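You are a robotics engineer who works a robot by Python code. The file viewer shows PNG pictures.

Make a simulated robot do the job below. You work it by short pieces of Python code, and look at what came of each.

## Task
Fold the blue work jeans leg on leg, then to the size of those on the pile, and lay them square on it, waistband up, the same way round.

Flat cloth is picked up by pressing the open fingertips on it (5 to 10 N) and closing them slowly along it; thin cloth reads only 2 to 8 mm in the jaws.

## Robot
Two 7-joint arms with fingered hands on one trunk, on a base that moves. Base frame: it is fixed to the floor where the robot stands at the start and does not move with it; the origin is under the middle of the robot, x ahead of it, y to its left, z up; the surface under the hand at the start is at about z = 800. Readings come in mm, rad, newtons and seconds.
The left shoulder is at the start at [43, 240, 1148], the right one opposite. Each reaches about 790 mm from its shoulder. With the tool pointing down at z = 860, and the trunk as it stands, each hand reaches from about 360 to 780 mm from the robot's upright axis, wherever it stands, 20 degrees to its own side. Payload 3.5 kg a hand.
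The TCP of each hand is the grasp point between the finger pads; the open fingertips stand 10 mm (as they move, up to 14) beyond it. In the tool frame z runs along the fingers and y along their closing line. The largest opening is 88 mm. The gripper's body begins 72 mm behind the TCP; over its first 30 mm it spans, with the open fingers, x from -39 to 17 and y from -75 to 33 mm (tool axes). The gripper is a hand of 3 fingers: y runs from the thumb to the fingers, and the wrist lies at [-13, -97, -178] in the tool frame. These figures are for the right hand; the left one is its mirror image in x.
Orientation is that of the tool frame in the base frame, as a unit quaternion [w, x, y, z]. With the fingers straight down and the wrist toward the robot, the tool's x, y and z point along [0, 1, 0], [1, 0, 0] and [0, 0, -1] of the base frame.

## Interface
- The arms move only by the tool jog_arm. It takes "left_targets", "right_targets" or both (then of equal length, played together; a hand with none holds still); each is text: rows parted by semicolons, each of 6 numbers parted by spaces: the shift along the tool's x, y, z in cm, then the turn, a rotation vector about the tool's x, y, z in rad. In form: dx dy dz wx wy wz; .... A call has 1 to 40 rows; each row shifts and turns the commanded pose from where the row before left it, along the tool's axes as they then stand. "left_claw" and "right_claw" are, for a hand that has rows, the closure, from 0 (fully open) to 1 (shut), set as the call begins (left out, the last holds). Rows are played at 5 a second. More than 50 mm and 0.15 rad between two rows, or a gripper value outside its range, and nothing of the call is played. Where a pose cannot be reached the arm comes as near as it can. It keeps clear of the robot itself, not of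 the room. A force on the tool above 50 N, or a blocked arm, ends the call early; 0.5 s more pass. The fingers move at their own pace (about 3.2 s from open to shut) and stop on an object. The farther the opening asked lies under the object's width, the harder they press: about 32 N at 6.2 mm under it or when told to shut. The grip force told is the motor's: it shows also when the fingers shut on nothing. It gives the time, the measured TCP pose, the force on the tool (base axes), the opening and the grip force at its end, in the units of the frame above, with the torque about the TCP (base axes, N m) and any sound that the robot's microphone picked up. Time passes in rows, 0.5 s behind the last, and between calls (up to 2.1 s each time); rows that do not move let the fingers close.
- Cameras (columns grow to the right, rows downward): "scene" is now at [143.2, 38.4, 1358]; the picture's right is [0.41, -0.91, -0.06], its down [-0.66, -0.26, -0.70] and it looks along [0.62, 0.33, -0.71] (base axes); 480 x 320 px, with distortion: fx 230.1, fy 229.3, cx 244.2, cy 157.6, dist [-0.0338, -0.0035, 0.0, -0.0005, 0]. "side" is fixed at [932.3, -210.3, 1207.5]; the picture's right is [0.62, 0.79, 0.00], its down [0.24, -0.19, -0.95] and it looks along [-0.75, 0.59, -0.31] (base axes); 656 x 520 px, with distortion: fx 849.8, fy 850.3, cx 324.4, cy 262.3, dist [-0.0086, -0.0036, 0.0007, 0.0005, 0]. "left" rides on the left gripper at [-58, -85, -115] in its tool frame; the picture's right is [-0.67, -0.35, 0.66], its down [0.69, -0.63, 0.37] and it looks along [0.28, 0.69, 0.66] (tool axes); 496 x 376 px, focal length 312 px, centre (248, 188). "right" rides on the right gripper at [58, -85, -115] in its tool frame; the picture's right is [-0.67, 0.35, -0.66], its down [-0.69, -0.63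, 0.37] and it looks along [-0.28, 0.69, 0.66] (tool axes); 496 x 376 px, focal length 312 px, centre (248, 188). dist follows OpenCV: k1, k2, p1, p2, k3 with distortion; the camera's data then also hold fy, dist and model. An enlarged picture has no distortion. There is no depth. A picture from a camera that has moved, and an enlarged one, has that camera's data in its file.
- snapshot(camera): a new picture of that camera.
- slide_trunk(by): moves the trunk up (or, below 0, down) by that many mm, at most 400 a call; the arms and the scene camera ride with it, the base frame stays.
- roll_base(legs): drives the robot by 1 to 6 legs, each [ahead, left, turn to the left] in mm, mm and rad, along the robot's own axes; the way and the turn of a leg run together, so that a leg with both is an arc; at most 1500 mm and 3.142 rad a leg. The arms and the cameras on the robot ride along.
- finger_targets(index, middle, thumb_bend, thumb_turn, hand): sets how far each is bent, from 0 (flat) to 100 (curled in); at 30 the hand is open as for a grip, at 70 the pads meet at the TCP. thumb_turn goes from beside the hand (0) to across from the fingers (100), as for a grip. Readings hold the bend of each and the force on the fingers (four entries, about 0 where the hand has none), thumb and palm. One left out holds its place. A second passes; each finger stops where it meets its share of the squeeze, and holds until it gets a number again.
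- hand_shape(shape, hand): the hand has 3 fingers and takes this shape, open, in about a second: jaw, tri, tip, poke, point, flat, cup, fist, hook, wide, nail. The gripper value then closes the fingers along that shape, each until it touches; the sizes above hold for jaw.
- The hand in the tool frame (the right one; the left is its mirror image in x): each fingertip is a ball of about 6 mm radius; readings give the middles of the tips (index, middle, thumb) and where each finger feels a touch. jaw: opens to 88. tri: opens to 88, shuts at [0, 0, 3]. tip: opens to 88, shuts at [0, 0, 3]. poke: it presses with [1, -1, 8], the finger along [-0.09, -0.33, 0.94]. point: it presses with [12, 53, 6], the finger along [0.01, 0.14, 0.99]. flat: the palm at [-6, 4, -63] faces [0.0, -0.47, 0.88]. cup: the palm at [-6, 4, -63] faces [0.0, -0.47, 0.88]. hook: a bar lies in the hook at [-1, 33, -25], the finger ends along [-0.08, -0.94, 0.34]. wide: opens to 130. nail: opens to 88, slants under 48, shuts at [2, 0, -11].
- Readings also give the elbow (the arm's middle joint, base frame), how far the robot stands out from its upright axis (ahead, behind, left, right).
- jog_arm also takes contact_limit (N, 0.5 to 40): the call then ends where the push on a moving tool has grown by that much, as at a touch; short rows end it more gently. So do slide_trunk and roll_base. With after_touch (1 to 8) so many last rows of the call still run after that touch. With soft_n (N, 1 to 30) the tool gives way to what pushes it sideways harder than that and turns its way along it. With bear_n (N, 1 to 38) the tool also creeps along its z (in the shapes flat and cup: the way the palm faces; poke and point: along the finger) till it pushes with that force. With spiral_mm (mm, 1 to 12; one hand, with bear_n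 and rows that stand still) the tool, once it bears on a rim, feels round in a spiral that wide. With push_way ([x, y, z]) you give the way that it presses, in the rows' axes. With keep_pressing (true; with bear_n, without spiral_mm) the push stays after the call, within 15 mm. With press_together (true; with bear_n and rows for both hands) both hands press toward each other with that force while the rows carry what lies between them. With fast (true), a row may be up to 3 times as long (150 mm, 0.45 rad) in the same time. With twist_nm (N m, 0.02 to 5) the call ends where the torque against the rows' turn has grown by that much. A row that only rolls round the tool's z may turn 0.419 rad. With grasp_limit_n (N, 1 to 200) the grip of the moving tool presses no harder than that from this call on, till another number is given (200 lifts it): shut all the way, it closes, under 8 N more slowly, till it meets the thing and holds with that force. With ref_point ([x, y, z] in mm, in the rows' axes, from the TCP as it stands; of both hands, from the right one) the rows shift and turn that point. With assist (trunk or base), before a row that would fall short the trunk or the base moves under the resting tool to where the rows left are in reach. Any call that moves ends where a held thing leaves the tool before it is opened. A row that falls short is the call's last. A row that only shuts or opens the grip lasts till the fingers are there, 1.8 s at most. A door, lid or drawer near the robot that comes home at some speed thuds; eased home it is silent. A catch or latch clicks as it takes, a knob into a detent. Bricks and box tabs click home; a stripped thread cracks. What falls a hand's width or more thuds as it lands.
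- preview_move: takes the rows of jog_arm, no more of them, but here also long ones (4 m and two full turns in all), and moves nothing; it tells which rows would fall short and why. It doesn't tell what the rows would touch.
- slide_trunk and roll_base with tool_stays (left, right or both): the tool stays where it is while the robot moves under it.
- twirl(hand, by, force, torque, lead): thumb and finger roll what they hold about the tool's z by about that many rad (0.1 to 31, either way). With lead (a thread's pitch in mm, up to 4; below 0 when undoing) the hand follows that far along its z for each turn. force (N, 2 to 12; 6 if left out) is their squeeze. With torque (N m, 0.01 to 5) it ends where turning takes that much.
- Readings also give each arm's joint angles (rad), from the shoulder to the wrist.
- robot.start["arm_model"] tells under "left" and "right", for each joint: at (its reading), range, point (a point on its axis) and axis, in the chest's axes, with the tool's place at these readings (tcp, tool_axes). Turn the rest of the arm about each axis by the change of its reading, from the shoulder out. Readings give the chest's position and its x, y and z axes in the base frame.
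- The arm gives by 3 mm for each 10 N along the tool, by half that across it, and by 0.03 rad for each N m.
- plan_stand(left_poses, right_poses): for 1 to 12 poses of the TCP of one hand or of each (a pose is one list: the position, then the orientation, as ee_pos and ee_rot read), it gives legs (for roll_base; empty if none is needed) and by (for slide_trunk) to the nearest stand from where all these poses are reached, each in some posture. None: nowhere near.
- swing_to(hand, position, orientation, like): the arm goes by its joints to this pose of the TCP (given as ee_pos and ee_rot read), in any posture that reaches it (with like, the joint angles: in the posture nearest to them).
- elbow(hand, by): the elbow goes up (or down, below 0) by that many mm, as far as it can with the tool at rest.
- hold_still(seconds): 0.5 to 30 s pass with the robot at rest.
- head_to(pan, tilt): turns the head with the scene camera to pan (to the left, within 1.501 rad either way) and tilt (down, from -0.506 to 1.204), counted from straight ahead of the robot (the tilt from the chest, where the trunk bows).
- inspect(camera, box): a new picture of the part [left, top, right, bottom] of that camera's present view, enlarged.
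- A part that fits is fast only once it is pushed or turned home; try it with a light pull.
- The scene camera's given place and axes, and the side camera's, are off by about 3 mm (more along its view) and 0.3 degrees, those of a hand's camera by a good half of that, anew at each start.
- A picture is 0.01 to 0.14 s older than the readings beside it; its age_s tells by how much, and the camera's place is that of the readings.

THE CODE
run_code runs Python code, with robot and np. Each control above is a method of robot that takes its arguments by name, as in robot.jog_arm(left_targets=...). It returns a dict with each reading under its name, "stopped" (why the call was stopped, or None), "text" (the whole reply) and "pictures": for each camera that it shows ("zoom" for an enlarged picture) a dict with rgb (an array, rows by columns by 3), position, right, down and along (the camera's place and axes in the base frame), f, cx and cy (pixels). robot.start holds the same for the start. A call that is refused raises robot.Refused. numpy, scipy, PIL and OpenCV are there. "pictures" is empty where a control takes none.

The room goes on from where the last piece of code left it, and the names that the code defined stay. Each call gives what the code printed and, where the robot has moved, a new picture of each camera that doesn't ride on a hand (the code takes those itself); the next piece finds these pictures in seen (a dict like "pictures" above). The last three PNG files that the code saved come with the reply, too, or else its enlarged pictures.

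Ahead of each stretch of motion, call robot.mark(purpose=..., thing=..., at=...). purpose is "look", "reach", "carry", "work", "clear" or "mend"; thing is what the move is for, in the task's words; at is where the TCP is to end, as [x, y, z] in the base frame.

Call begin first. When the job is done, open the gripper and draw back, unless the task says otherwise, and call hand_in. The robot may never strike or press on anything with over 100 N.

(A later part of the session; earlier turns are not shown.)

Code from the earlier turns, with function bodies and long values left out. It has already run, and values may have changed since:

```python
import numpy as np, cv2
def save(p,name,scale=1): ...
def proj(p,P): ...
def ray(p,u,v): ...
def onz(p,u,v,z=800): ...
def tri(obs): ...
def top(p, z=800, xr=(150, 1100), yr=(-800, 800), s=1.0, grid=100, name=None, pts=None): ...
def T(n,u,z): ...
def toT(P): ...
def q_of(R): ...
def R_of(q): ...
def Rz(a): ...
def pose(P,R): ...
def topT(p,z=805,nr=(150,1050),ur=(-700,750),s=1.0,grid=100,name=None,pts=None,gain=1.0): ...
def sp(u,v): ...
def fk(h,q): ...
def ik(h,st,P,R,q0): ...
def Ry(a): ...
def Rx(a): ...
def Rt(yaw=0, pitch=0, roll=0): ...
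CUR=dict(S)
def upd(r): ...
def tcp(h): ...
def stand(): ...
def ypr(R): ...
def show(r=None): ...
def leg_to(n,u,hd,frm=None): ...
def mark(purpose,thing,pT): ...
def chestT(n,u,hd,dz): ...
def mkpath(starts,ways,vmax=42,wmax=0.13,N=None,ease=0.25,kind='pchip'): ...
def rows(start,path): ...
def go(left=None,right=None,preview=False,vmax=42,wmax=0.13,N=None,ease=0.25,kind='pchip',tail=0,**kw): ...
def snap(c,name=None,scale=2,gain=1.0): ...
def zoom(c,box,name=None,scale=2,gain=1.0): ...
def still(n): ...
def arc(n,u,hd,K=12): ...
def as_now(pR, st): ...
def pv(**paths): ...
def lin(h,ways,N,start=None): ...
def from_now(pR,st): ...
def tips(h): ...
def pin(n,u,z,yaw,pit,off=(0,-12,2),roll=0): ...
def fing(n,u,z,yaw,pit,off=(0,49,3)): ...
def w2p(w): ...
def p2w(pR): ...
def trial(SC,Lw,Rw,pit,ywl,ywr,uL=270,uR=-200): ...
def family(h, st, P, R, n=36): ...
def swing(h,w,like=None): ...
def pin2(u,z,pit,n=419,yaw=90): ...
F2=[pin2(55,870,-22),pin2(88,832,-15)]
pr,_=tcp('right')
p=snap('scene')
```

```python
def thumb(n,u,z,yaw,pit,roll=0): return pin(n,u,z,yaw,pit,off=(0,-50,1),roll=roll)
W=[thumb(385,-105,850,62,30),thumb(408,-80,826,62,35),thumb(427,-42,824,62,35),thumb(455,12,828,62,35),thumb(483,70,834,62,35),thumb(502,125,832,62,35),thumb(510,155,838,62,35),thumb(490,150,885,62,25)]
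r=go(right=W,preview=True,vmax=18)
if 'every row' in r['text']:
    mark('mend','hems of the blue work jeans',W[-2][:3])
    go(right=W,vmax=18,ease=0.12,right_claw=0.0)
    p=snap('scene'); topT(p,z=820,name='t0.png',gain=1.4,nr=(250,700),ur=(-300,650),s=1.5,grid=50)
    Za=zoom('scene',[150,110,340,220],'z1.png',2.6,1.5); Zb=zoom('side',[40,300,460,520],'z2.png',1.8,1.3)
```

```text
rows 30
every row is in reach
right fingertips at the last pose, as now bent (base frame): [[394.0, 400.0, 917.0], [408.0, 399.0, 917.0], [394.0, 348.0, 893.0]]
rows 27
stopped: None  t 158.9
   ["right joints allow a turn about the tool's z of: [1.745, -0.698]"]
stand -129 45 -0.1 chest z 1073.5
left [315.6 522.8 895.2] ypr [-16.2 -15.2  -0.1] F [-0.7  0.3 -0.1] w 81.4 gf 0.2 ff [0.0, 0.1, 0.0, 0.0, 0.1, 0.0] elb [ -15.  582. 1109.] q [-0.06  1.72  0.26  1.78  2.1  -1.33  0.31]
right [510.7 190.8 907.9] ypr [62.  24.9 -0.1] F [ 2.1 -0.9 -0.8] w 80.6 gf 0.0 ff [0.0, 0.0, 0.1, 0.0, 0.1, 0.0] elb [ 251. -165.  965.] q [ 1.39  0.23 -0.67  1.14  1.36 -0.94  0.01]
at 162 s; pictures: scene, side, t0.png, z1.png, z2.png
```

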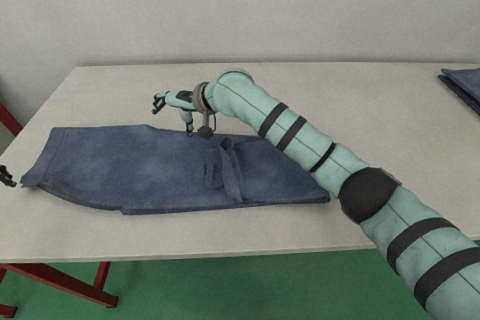

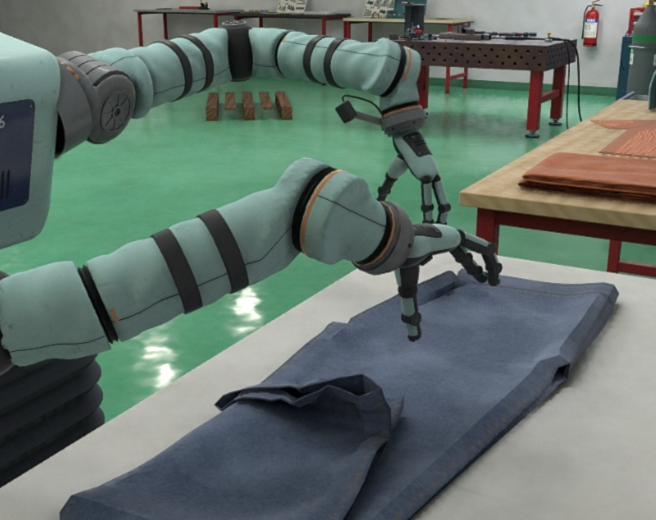

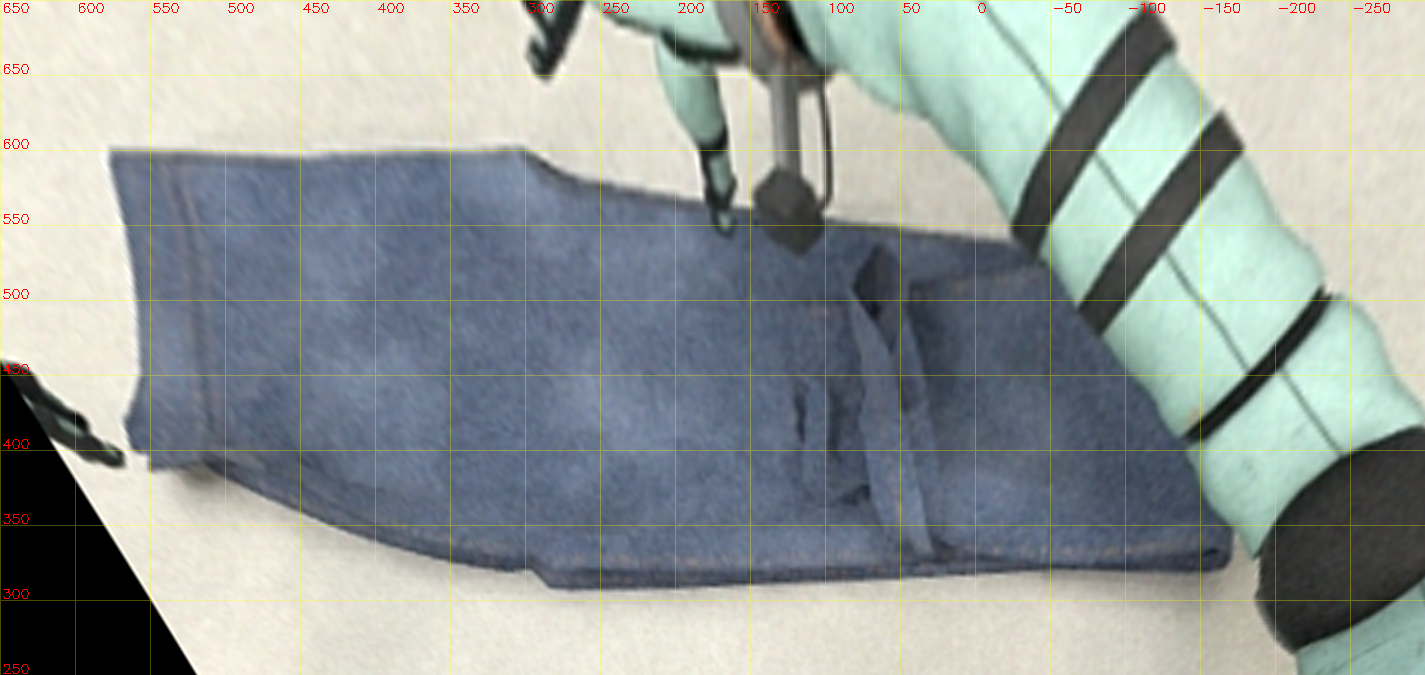

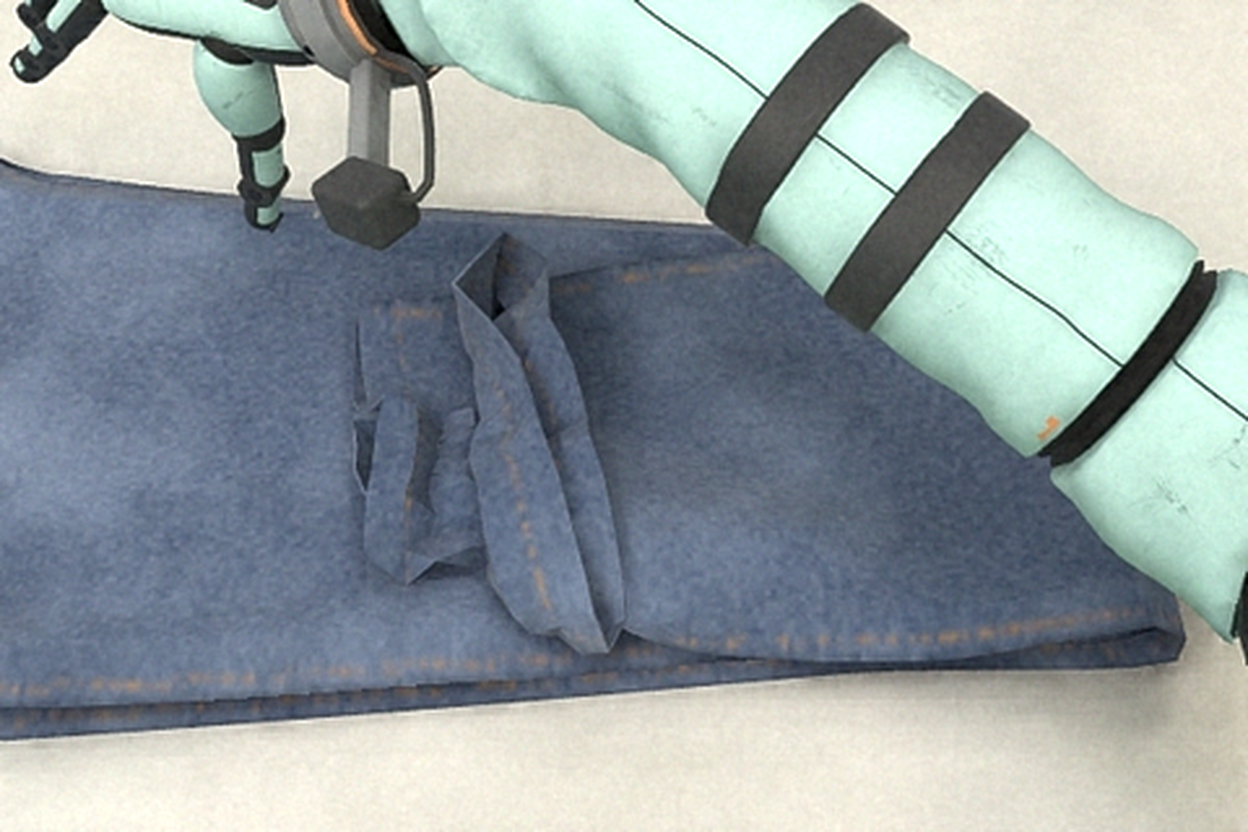

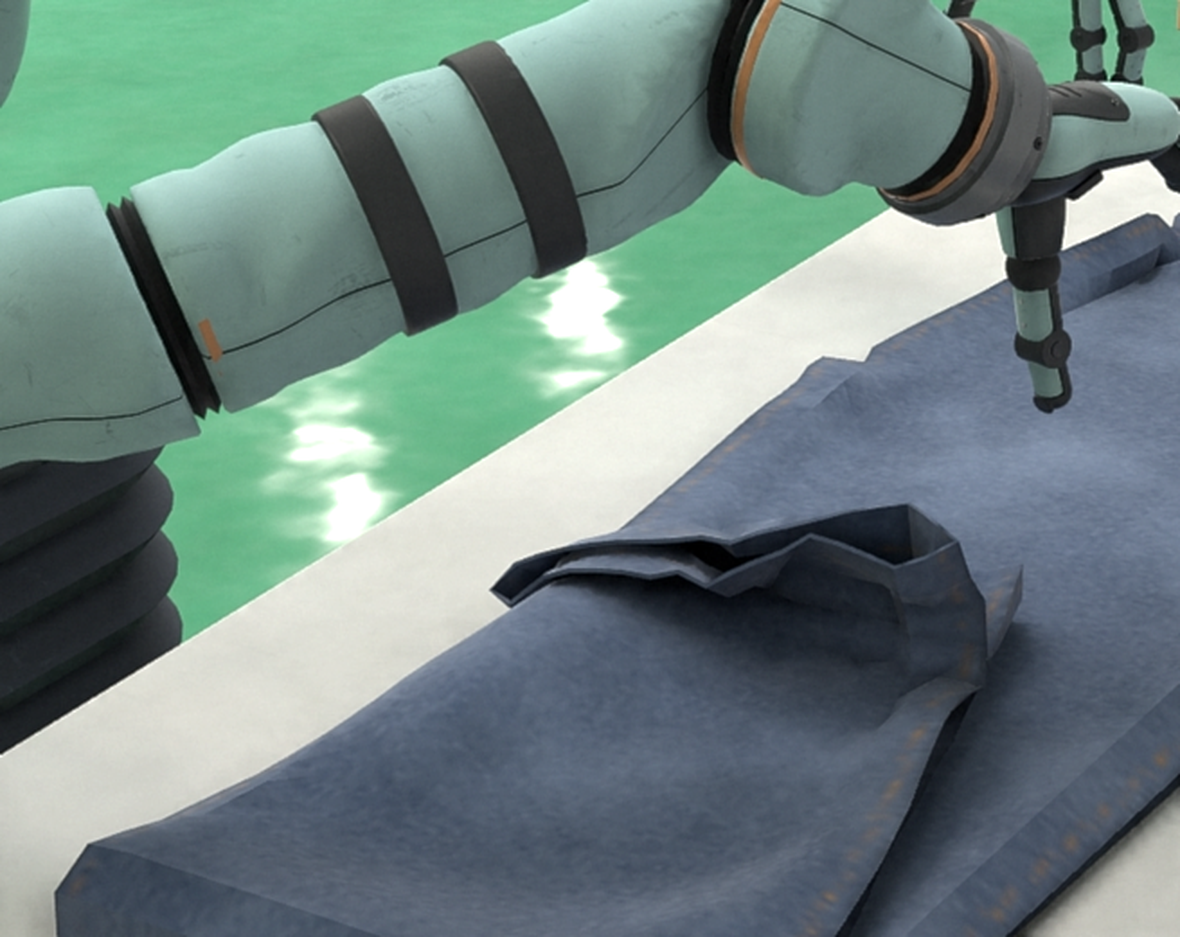

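```python
W=[thumb(478,120,850,68,30),thumb(468,116,823,72,32),thumb(425,115,823,74,32),thumb(380,117,826,76,32),thumb(335,120,834,78,32),thumb(325,110,890,80,25),thumb(360,20,905,85,22),thumb(395,-12,850,88,30),thumb(398,5,828,90,33)]
W2=[thumb(398,50,828,90,33),thumb(396,100,832,90,33),thumb(394,150,834,90,33),thumb(394,170,850,90,30),thumb(390,150,900,85,20)]
a=lin('right',W+W2,38); pv(right=a)
mark('mend','hems of the blue work jeans',W[4][:3])
go(right=W[:7],vmax=22,ease=0.12)
p=snap('scene'); topT(p,z=820,name='t0.png',gain=1.4,nr=(250,700),ur=(-300,650),s=1.5,grid=50)
Za=zoom('scene',[150,110,340,220],'z1.png',2.6,1.5); Zb=zoom('side',[40,300,460,520],'z2.png',1.8,1.3)
```

```text
every row is in reach
rows 22
stopped: None  t 168.5
   ["right joints allow a turn about the tool's z of: [1.92, -1.571]"]
stand -129 45 -0.1 chest z 1073.0
left [315.4 522.9 895.1] ypr [-16.2 -15.2  -0.1] F [-0.1  0.3 -0.5] w 81.4 gf 0.0 ff [0.0, 0.0, 0.0, 0.0, 0.1, 0.0] elb [ -14.  583. 1108.] q [-0.06  1.72  0.27  1.77  2.1  -1.33  0.31]
right [364.   64.6 924.3] ypr [85.1 22.2  0.1] F [ 0.5  1.1 -0.6] w 81.8 gf 0.1 ff [0.0, 0.0, 0.1, 0.0, 0.0, 0.1] elb [ 213. -313.  940.] q [ 1.12  0.67 -0.6   1.83  1.9  -1.25 -0.08]
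at 171 s; pictures: scene, side, t0.png, z1.png, z2.png
```

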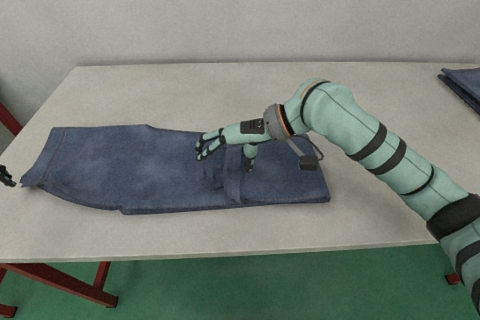

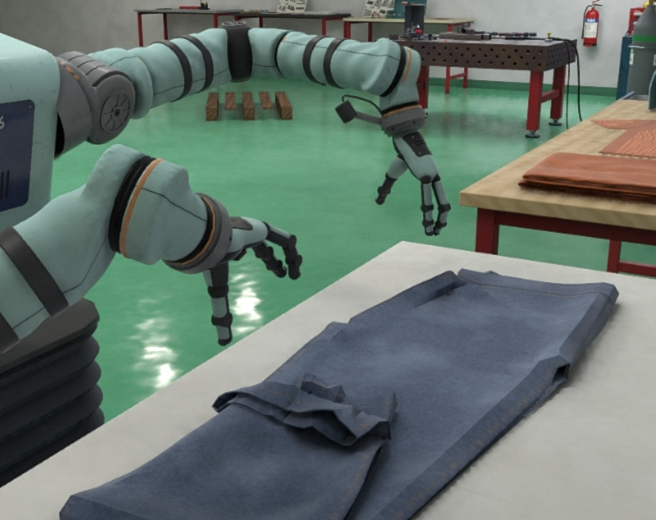

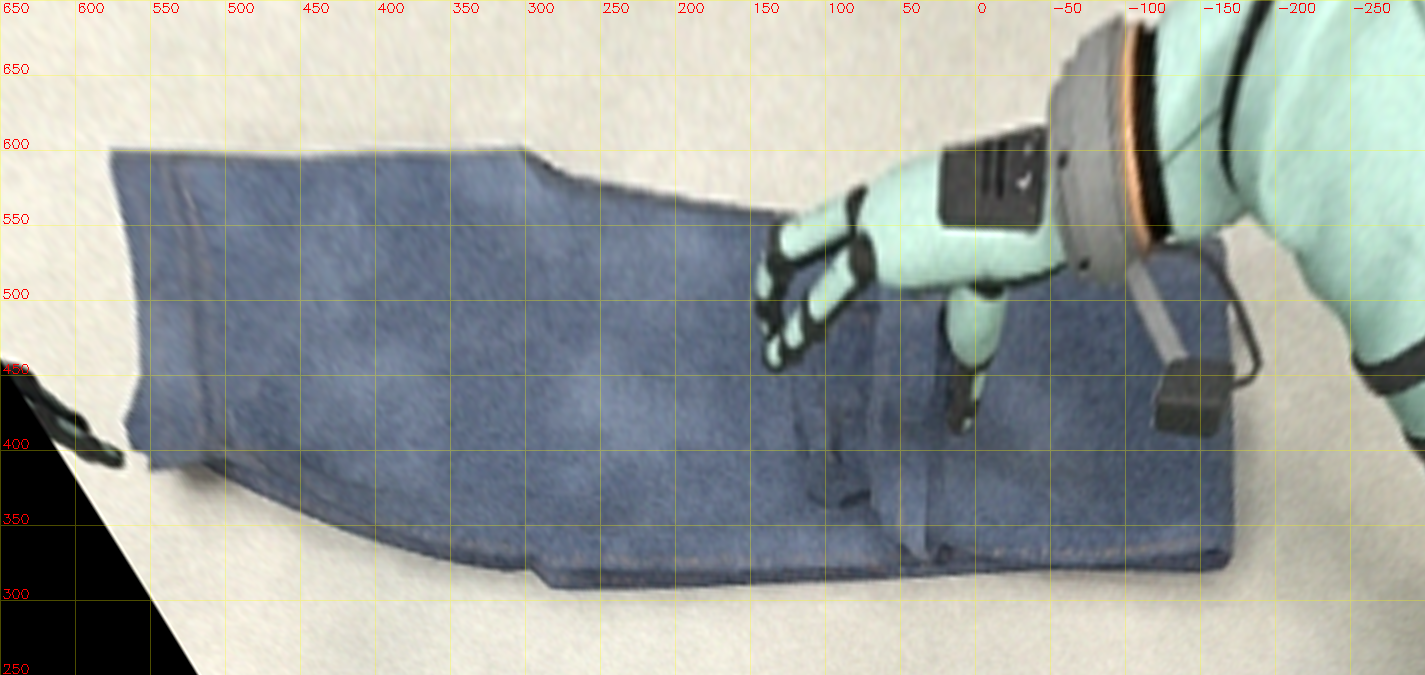

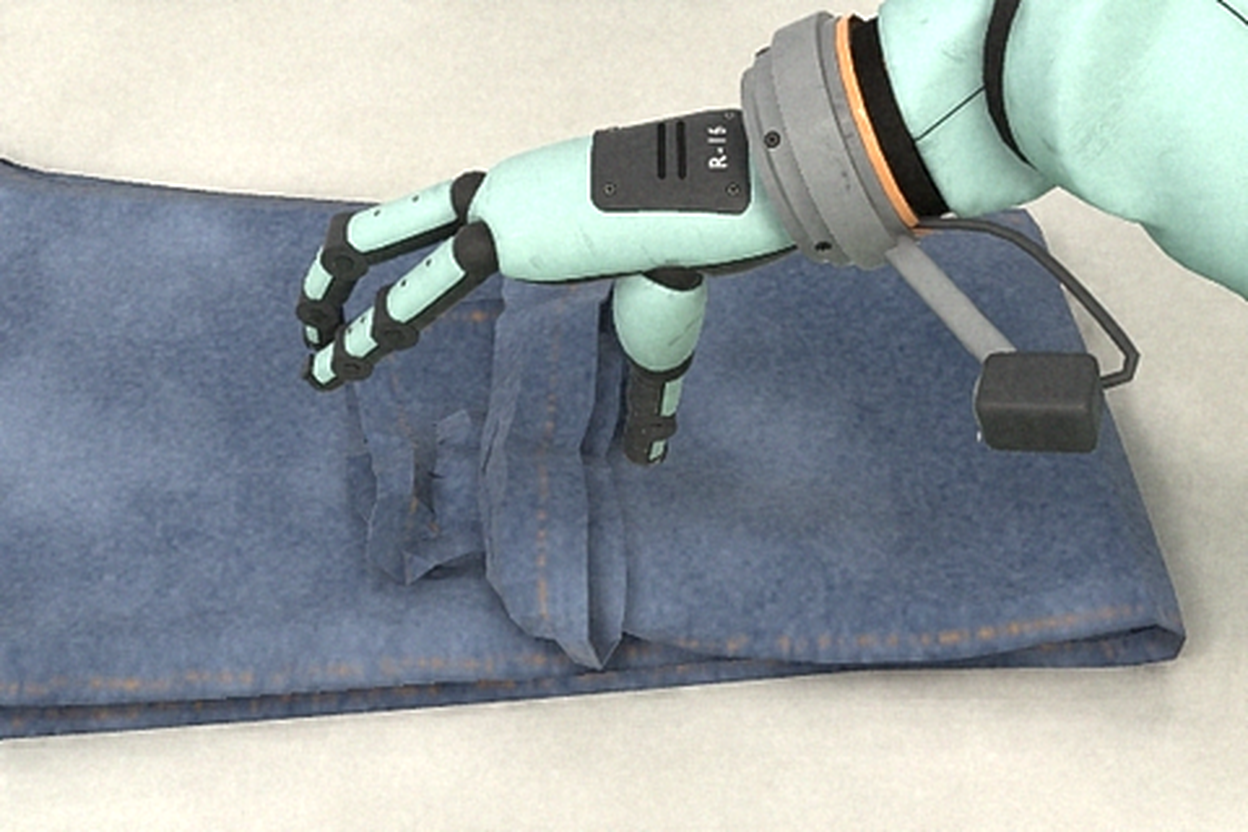

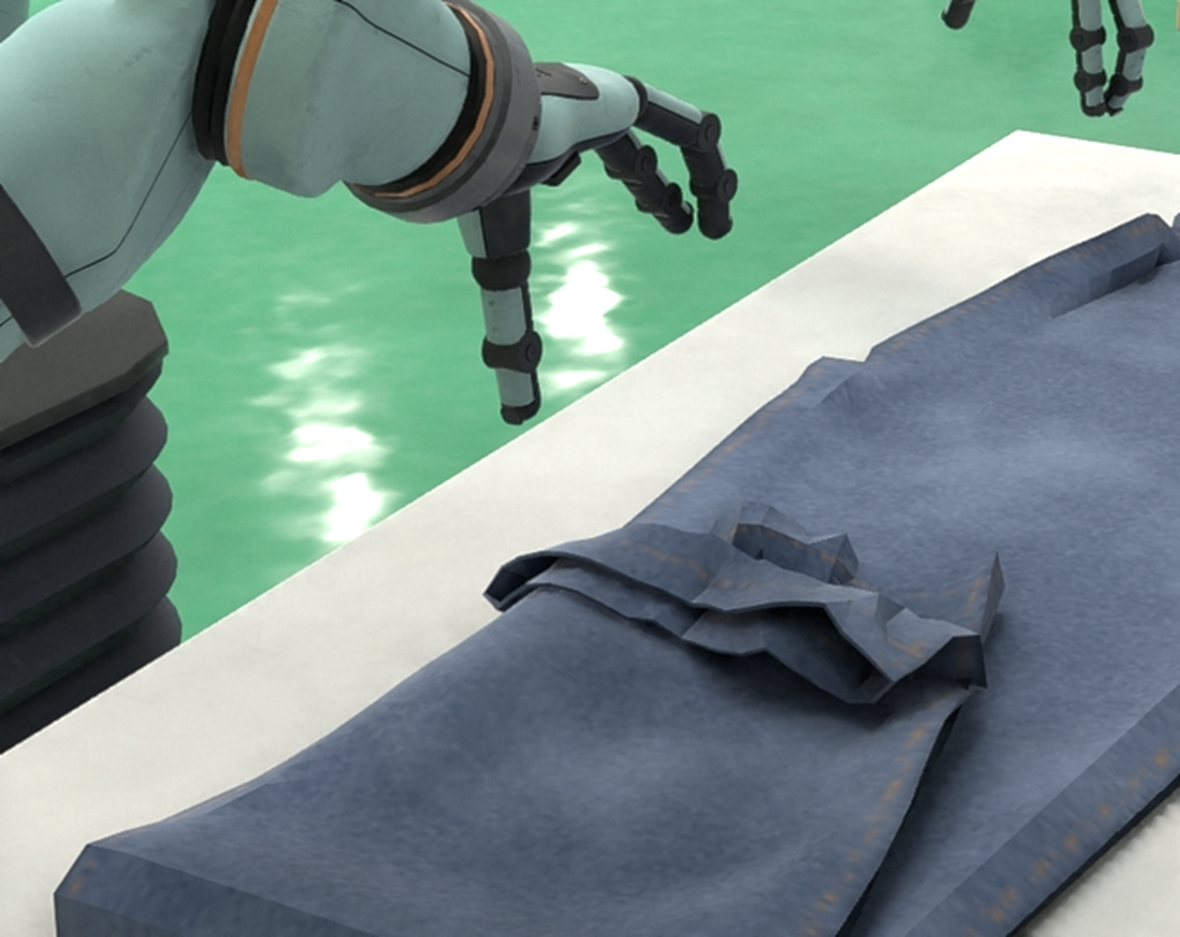

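```python
W2=[thumb(392,-8,852,88,30),thumb(400,3,826,90,33),thumb(400,45,826,90,33),thumb(398,95,830,90,33),thumb(396,145,832,90,33),thumb(396,168,846,90,30),thumb(390,150,900,85,20)]
r=go(right=W2,preview=True,vmax=18)
if 'every row' in r['text']:
    mark('mend','hems of the blue work jeans',W2[4][:3])
    go(right=W2,vmax=18,ease=0.12)
    p=snap('scene'); topT(p,z=820,name='t0.png',gain=1.4,nr=(250,700),ur=(-300,650),s=1.5,grid=50)
    snap('right','r0.png',2,1.4); Zb=zoom('side',[40,300,460,520],'z2.png',1.8,1.3)
```

```text
rows 23
every row is in reach
right fingertips at the last pose, as now bent (base frame): [[268.0, 376.0, 931.0], [281.0, 382.0, 932.0], [302.0, 289.0, 899.0]]
rows 20
stopped: None  t 177.6
   ["right joints allow a turn about the tool's z of: [2.094, -1.222]"]
stand -129 45 -0.1 chest z 1073.0
left [315.4 522.9 895.1] ypr [-16.2 -15.2  -0.1] F [-0.4 -0.2 -0.6] w 81.4 gf 0.1 ff [0.0, 0.0, 0.0, 0.1, 0.0, 0.0] elb [ -14.  583. 1109.] q [-0.06  1.72  0.27  1.78  2.1  -1.33  0.31]
right [393.9 197.2 917.6] ypr [85.1 19.8 -0.2] F [ 1.1 -0.  -1.6] w 79.1 gf 0.1 ff [0.1, 0.0, 0.0, 0.0, 0.1, 0.0] elb [ 252. -191.  963.] q [ 1.36  0.32 -0.75  1.44  1.71 -1.19 -0.07]
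at 180 s; pictures: scene, side, t0.png, r0.png, z2.png
```

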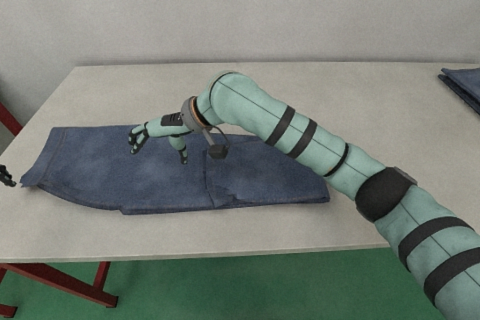

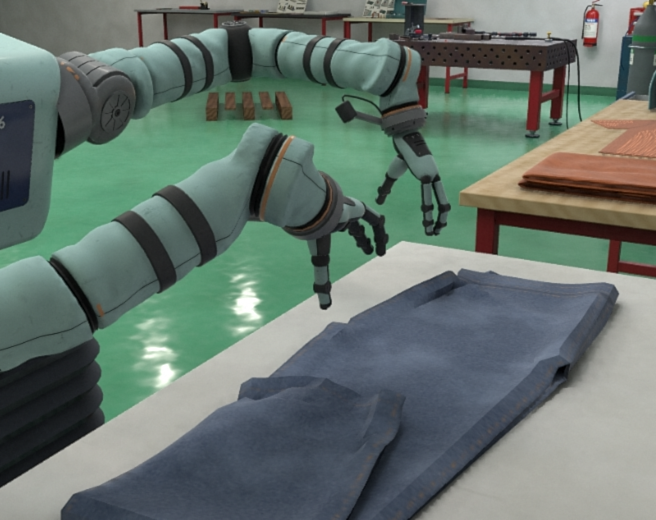

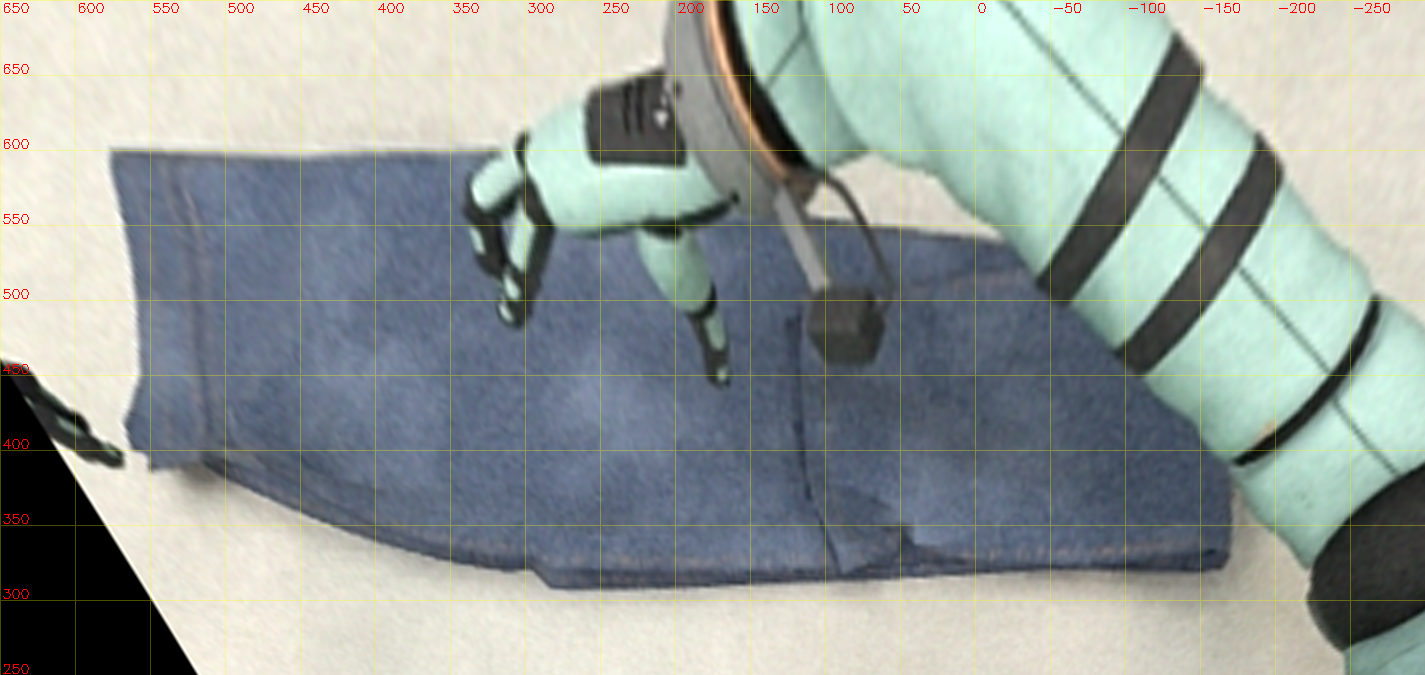

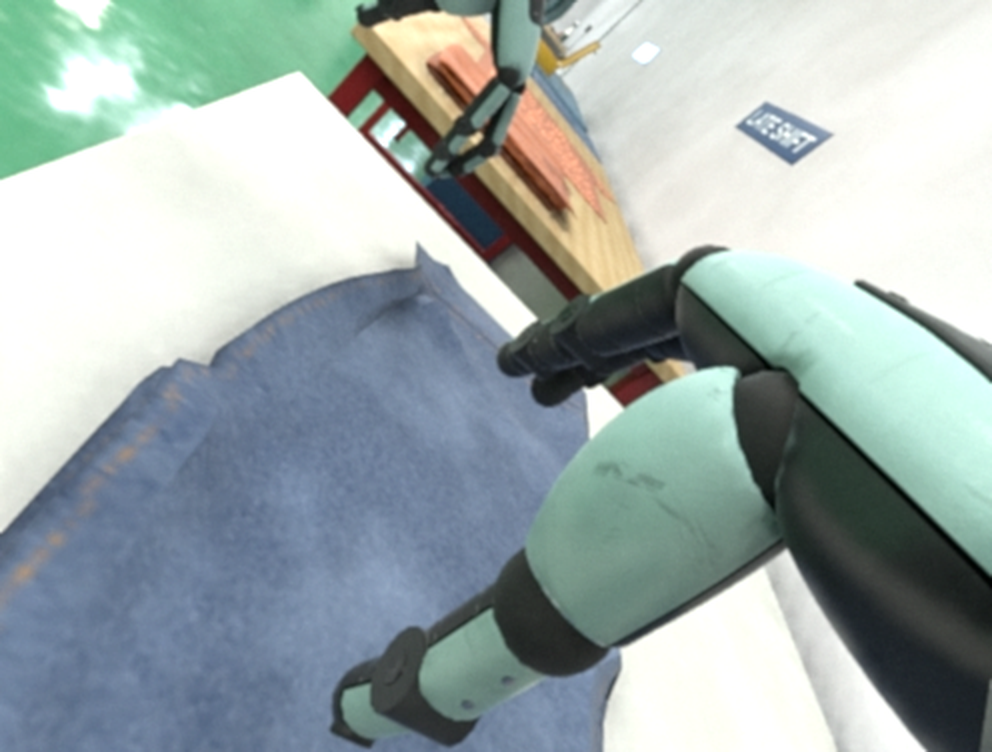

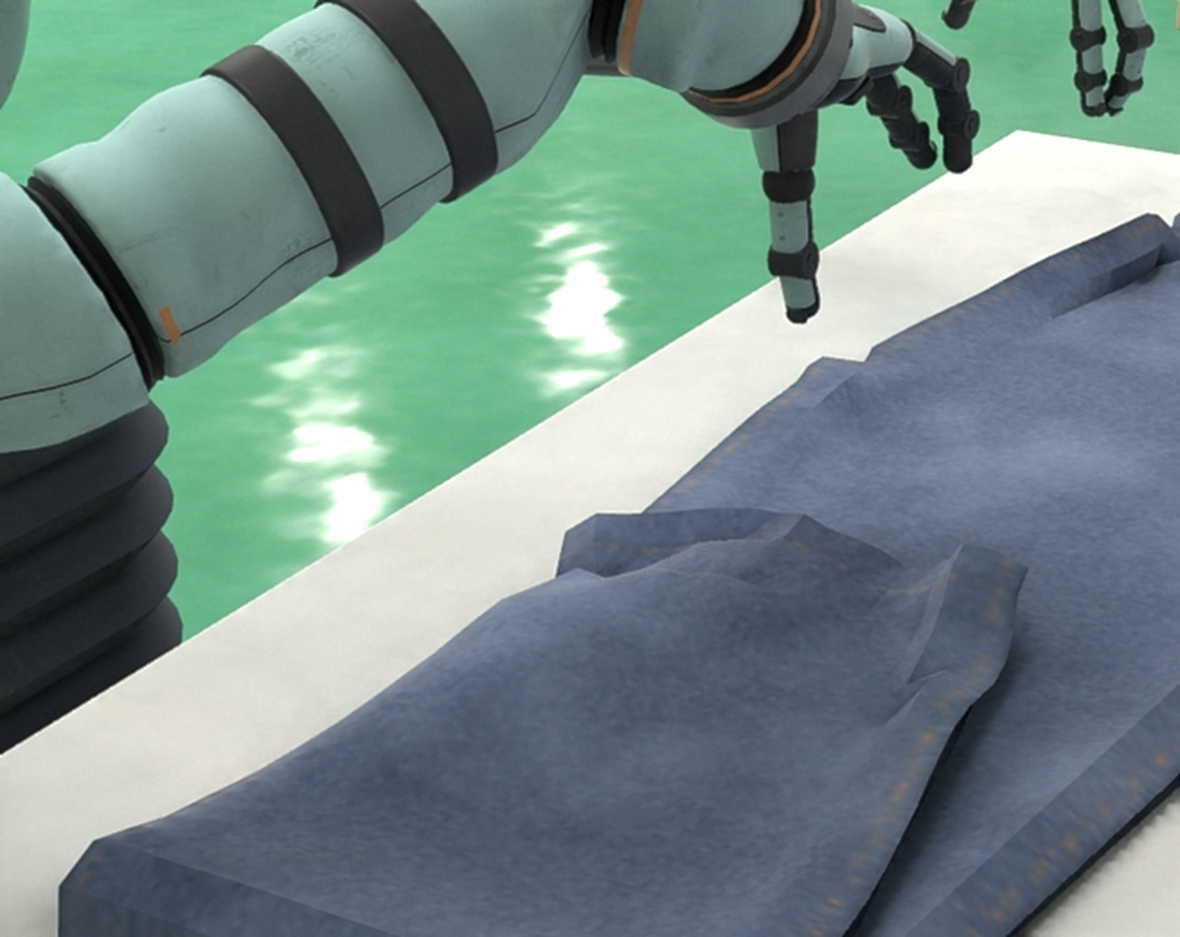

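```python
print('other table corner',[np.round(toT(onz(seen['side'],460,193,z))) for z in(760,800,850)])
SD=(-35,330,0.0); SE=(-35,-50,0.0)
l0=from_now(tcp('left'),SD); r0=from_now(tcp('right'),SD); print(np.round(l0[0]),np.round(r0[0]))
def both(Lw,Rw,l0,r0,N):
    o=mkpath({'left':l0,'right':r0},{'left':Lw,'right':Rw},N=N,ease=0); return o['left'],o['right']
nL,nR=560,432
a,b=both([(530,600,900,-60,-5),(nL,522,850,-90,0),(nL,522,815,-90,0)],[(445,505,900,88,10),(nR,522,850,90,0),(nR,522,815,90,0)],l0,r0,10)
c,d=both([(nL,480,900,-90,0),(nL,385,1020,-90,-5)],[(nR,480,900,90,0),(nR,385,1020,90,5)],a[-1],b[-1],7)
sh=np.array([0,SE[1]-SD[1],0])
e,f=both([(nL,-50,945,-90,-10),(nL,-110,850,-90,-10),(nL,-160,860,-90,25),(nL,-230,860,-90,30)],[(nR,-50,945,90,10),(nR,-110,850,90,10),(nR,-120,860,90,-20),(nR,-230,860,90,-24)],(c[-1][0]+sh,c[-1][1]),(d[-1][0]+sh,d[-1][1]),18)
pv(left=[as_now(x,SD) for x in a+c]+[as_now(x,SE) for x in e],right=[as_now(x,SD) for x in b+d]+[as_now(x,SE) for x in f])
```

```text
other table corner [array([ 134., 1230.,  760.]), array([ 191., 1070.,  800.]), array([263., 871., 850.])]
[409. 808. 895.] [488. 483. 918.]
every row is in reach
at 182 s; pictures: scene, side
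```

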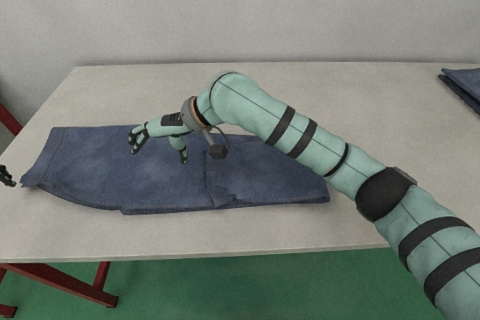

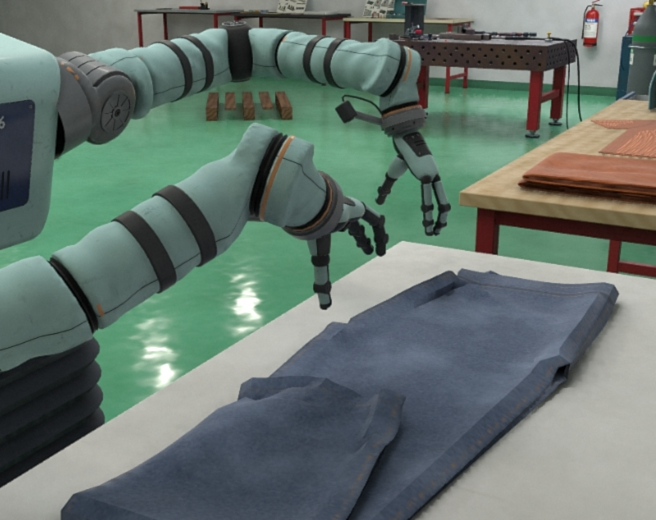

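```python
pr_=snap('right')
X,e=tri([(seen['side'],460,193),(pr_,353/2,27/2)]); print(np.round(toT(X)),e)
if toT(X)[1]>980:
    mark('reach','waistband of the blue work jeans',(432,522,815))
    show(robot.roll_base(legs=[leg_to(*SD)]))
    p=snap('scene','s1.png',2.5,1.3); topT(p,z=815,name='t0.png',gain=1.4,nr=(250,700),ur=(-300,650),s=1.5,grid=50)
```

```text
[ 193. 1068.  792.] [array([0.1, 4. ]), array([ 1.7, -2.7])]
stopped: None  t 186.6
stand -40 330 0.1 chest z 1072.9
left [407.  810.5 894.2] ypr [-15.8 -15.1  -0.1] F [-1.2  0.2  1.4] w 81.4 gf 0.1 ff [0.0, 0.0, 0.0, 0.0, 0.0, 0.0] elb [  76.  867. 1108.] q [-0.06  1.72  0.27  1.77  2.1  -1.33  0.31]
right [487.1 484.9 917.3] ypr [85.5 19.8 -0.3] F [ 0.1 -2.  -0.4] w 79.1 gf 0.1 ff [0.0, 0.0, 0.0, 0.0, 0.0, 0.0] elb [346.  95. 963.] q [ 1.36  0.32 -0.75  1.44  1.72 -1.19 -0.07]
at 187 s; pictures: scene, side, s1.png, t0.png
```

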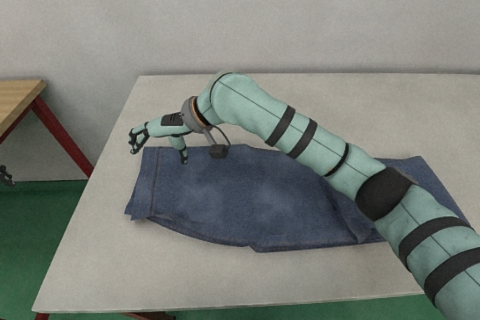

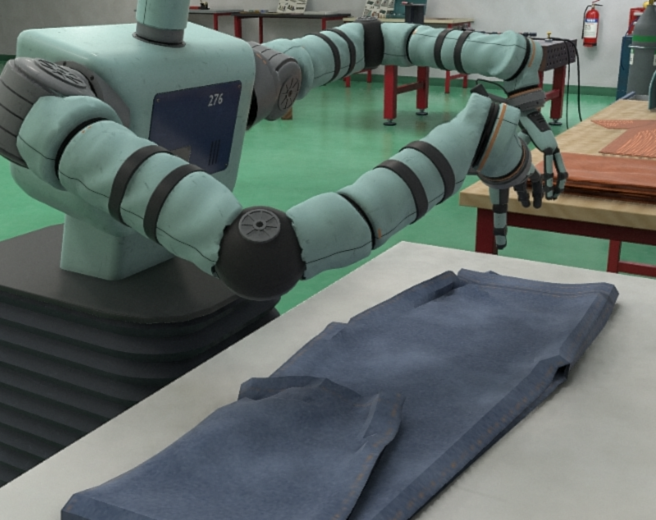

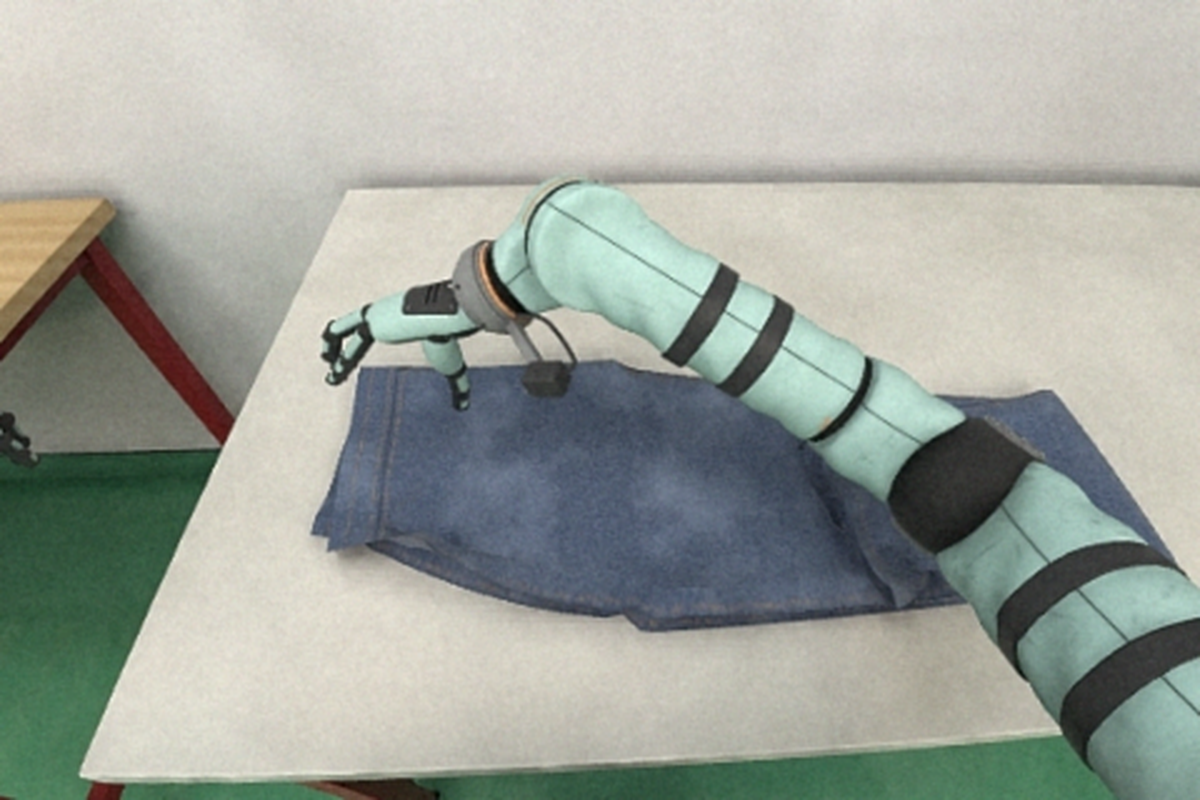

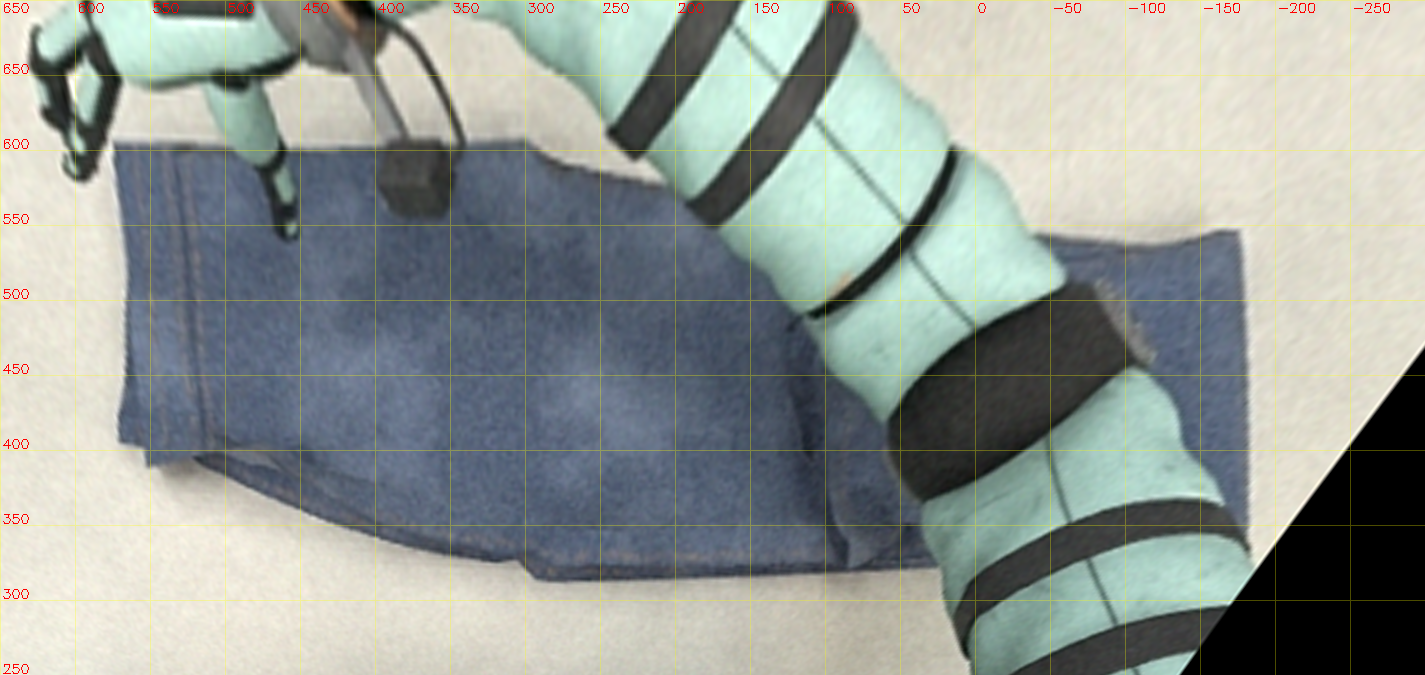

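```python
Lw=[(470,700,905,-45,-8),(545,560,885,-82,-2),(nL,513,848,-90,1)]; Rw=[(462,497,900,87,12),(440,507,875,89,4),(nR,510,848,90,1)]
r=go(left=Lw,right=Rw,preview=True)
if 'every row' in r['text']:
    mark('reach','waistband of the blue work jeans',Lw[-1][:3])
    go(left=Lw,right=Rw,left_claw=0.27,right_claw=0.27)
    pl_=snap('left','l0.png',2,1.4); pr_=snap('right','r0.png',2,1.4)
    print(np.round(tips('left')),np.round(tips('right')))
    topT(pl_,z=808,nr=(360,640),ur=(380,640),s=3,grid=50,name='t1.png',gain=1.4,pts=tips('left')+tips('right'))
```

```text
rows 13
every row is in reach
left fingertips at the last pose, as now bent (base frame): [[332.0, 641.0, 848.0], [345.0, 645.0, 847.0], [298.0, 734.0, 847.0]]
right fingertips at the last pose, as now bent (base frame): [[178.0, 679.0, 846.0], [190.0, 686.0, 846.0], [220.0, 590.0, 846.0]]
rows 13
stopped: None  t 192.9
   ["left joints allow a turn about the tool's z of: [1.047, -1.396]", "right joints allow a turn about the tool's z of: [2.094, -0.873]"]
stand -40 330 0.1 chest z 1072.9
left [559.8 511.9 848.7] ypr [-90.3   1.   -0.1] F [ 0.8 -0.1 -0.2] w 63.9 gf 0.2 ff [0.1, 0.0, 0.0, 0.0, 0.1, 0.0] elb [306. 714. 972.] q [ 1.18  0.79 -0.55  1.25  2.22 -1.81 -0.49]
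right [431.3 508.9 848.3] ypr [90.2  1.3  0.1] F [ 1.8 -0.2  1.2] w 60.2 gf 0.1 ff [0.0, 0.0, 0.1, 0.1, 0.0, 0.0] elb [347. 140. 977.] q [ 1.46  0.21 -0.98  1.38  1.68 -1.34  0.12]
[[554. 475. 846.]
 [569. 474. 846.]
 [560. 550. 845.]] [[427. 545. 844.]
 [439. 545. 846.]
 [431. 478. 844.]]
at 193 s; pictures: scene, side, l0.png, r0.png, t1.png
```

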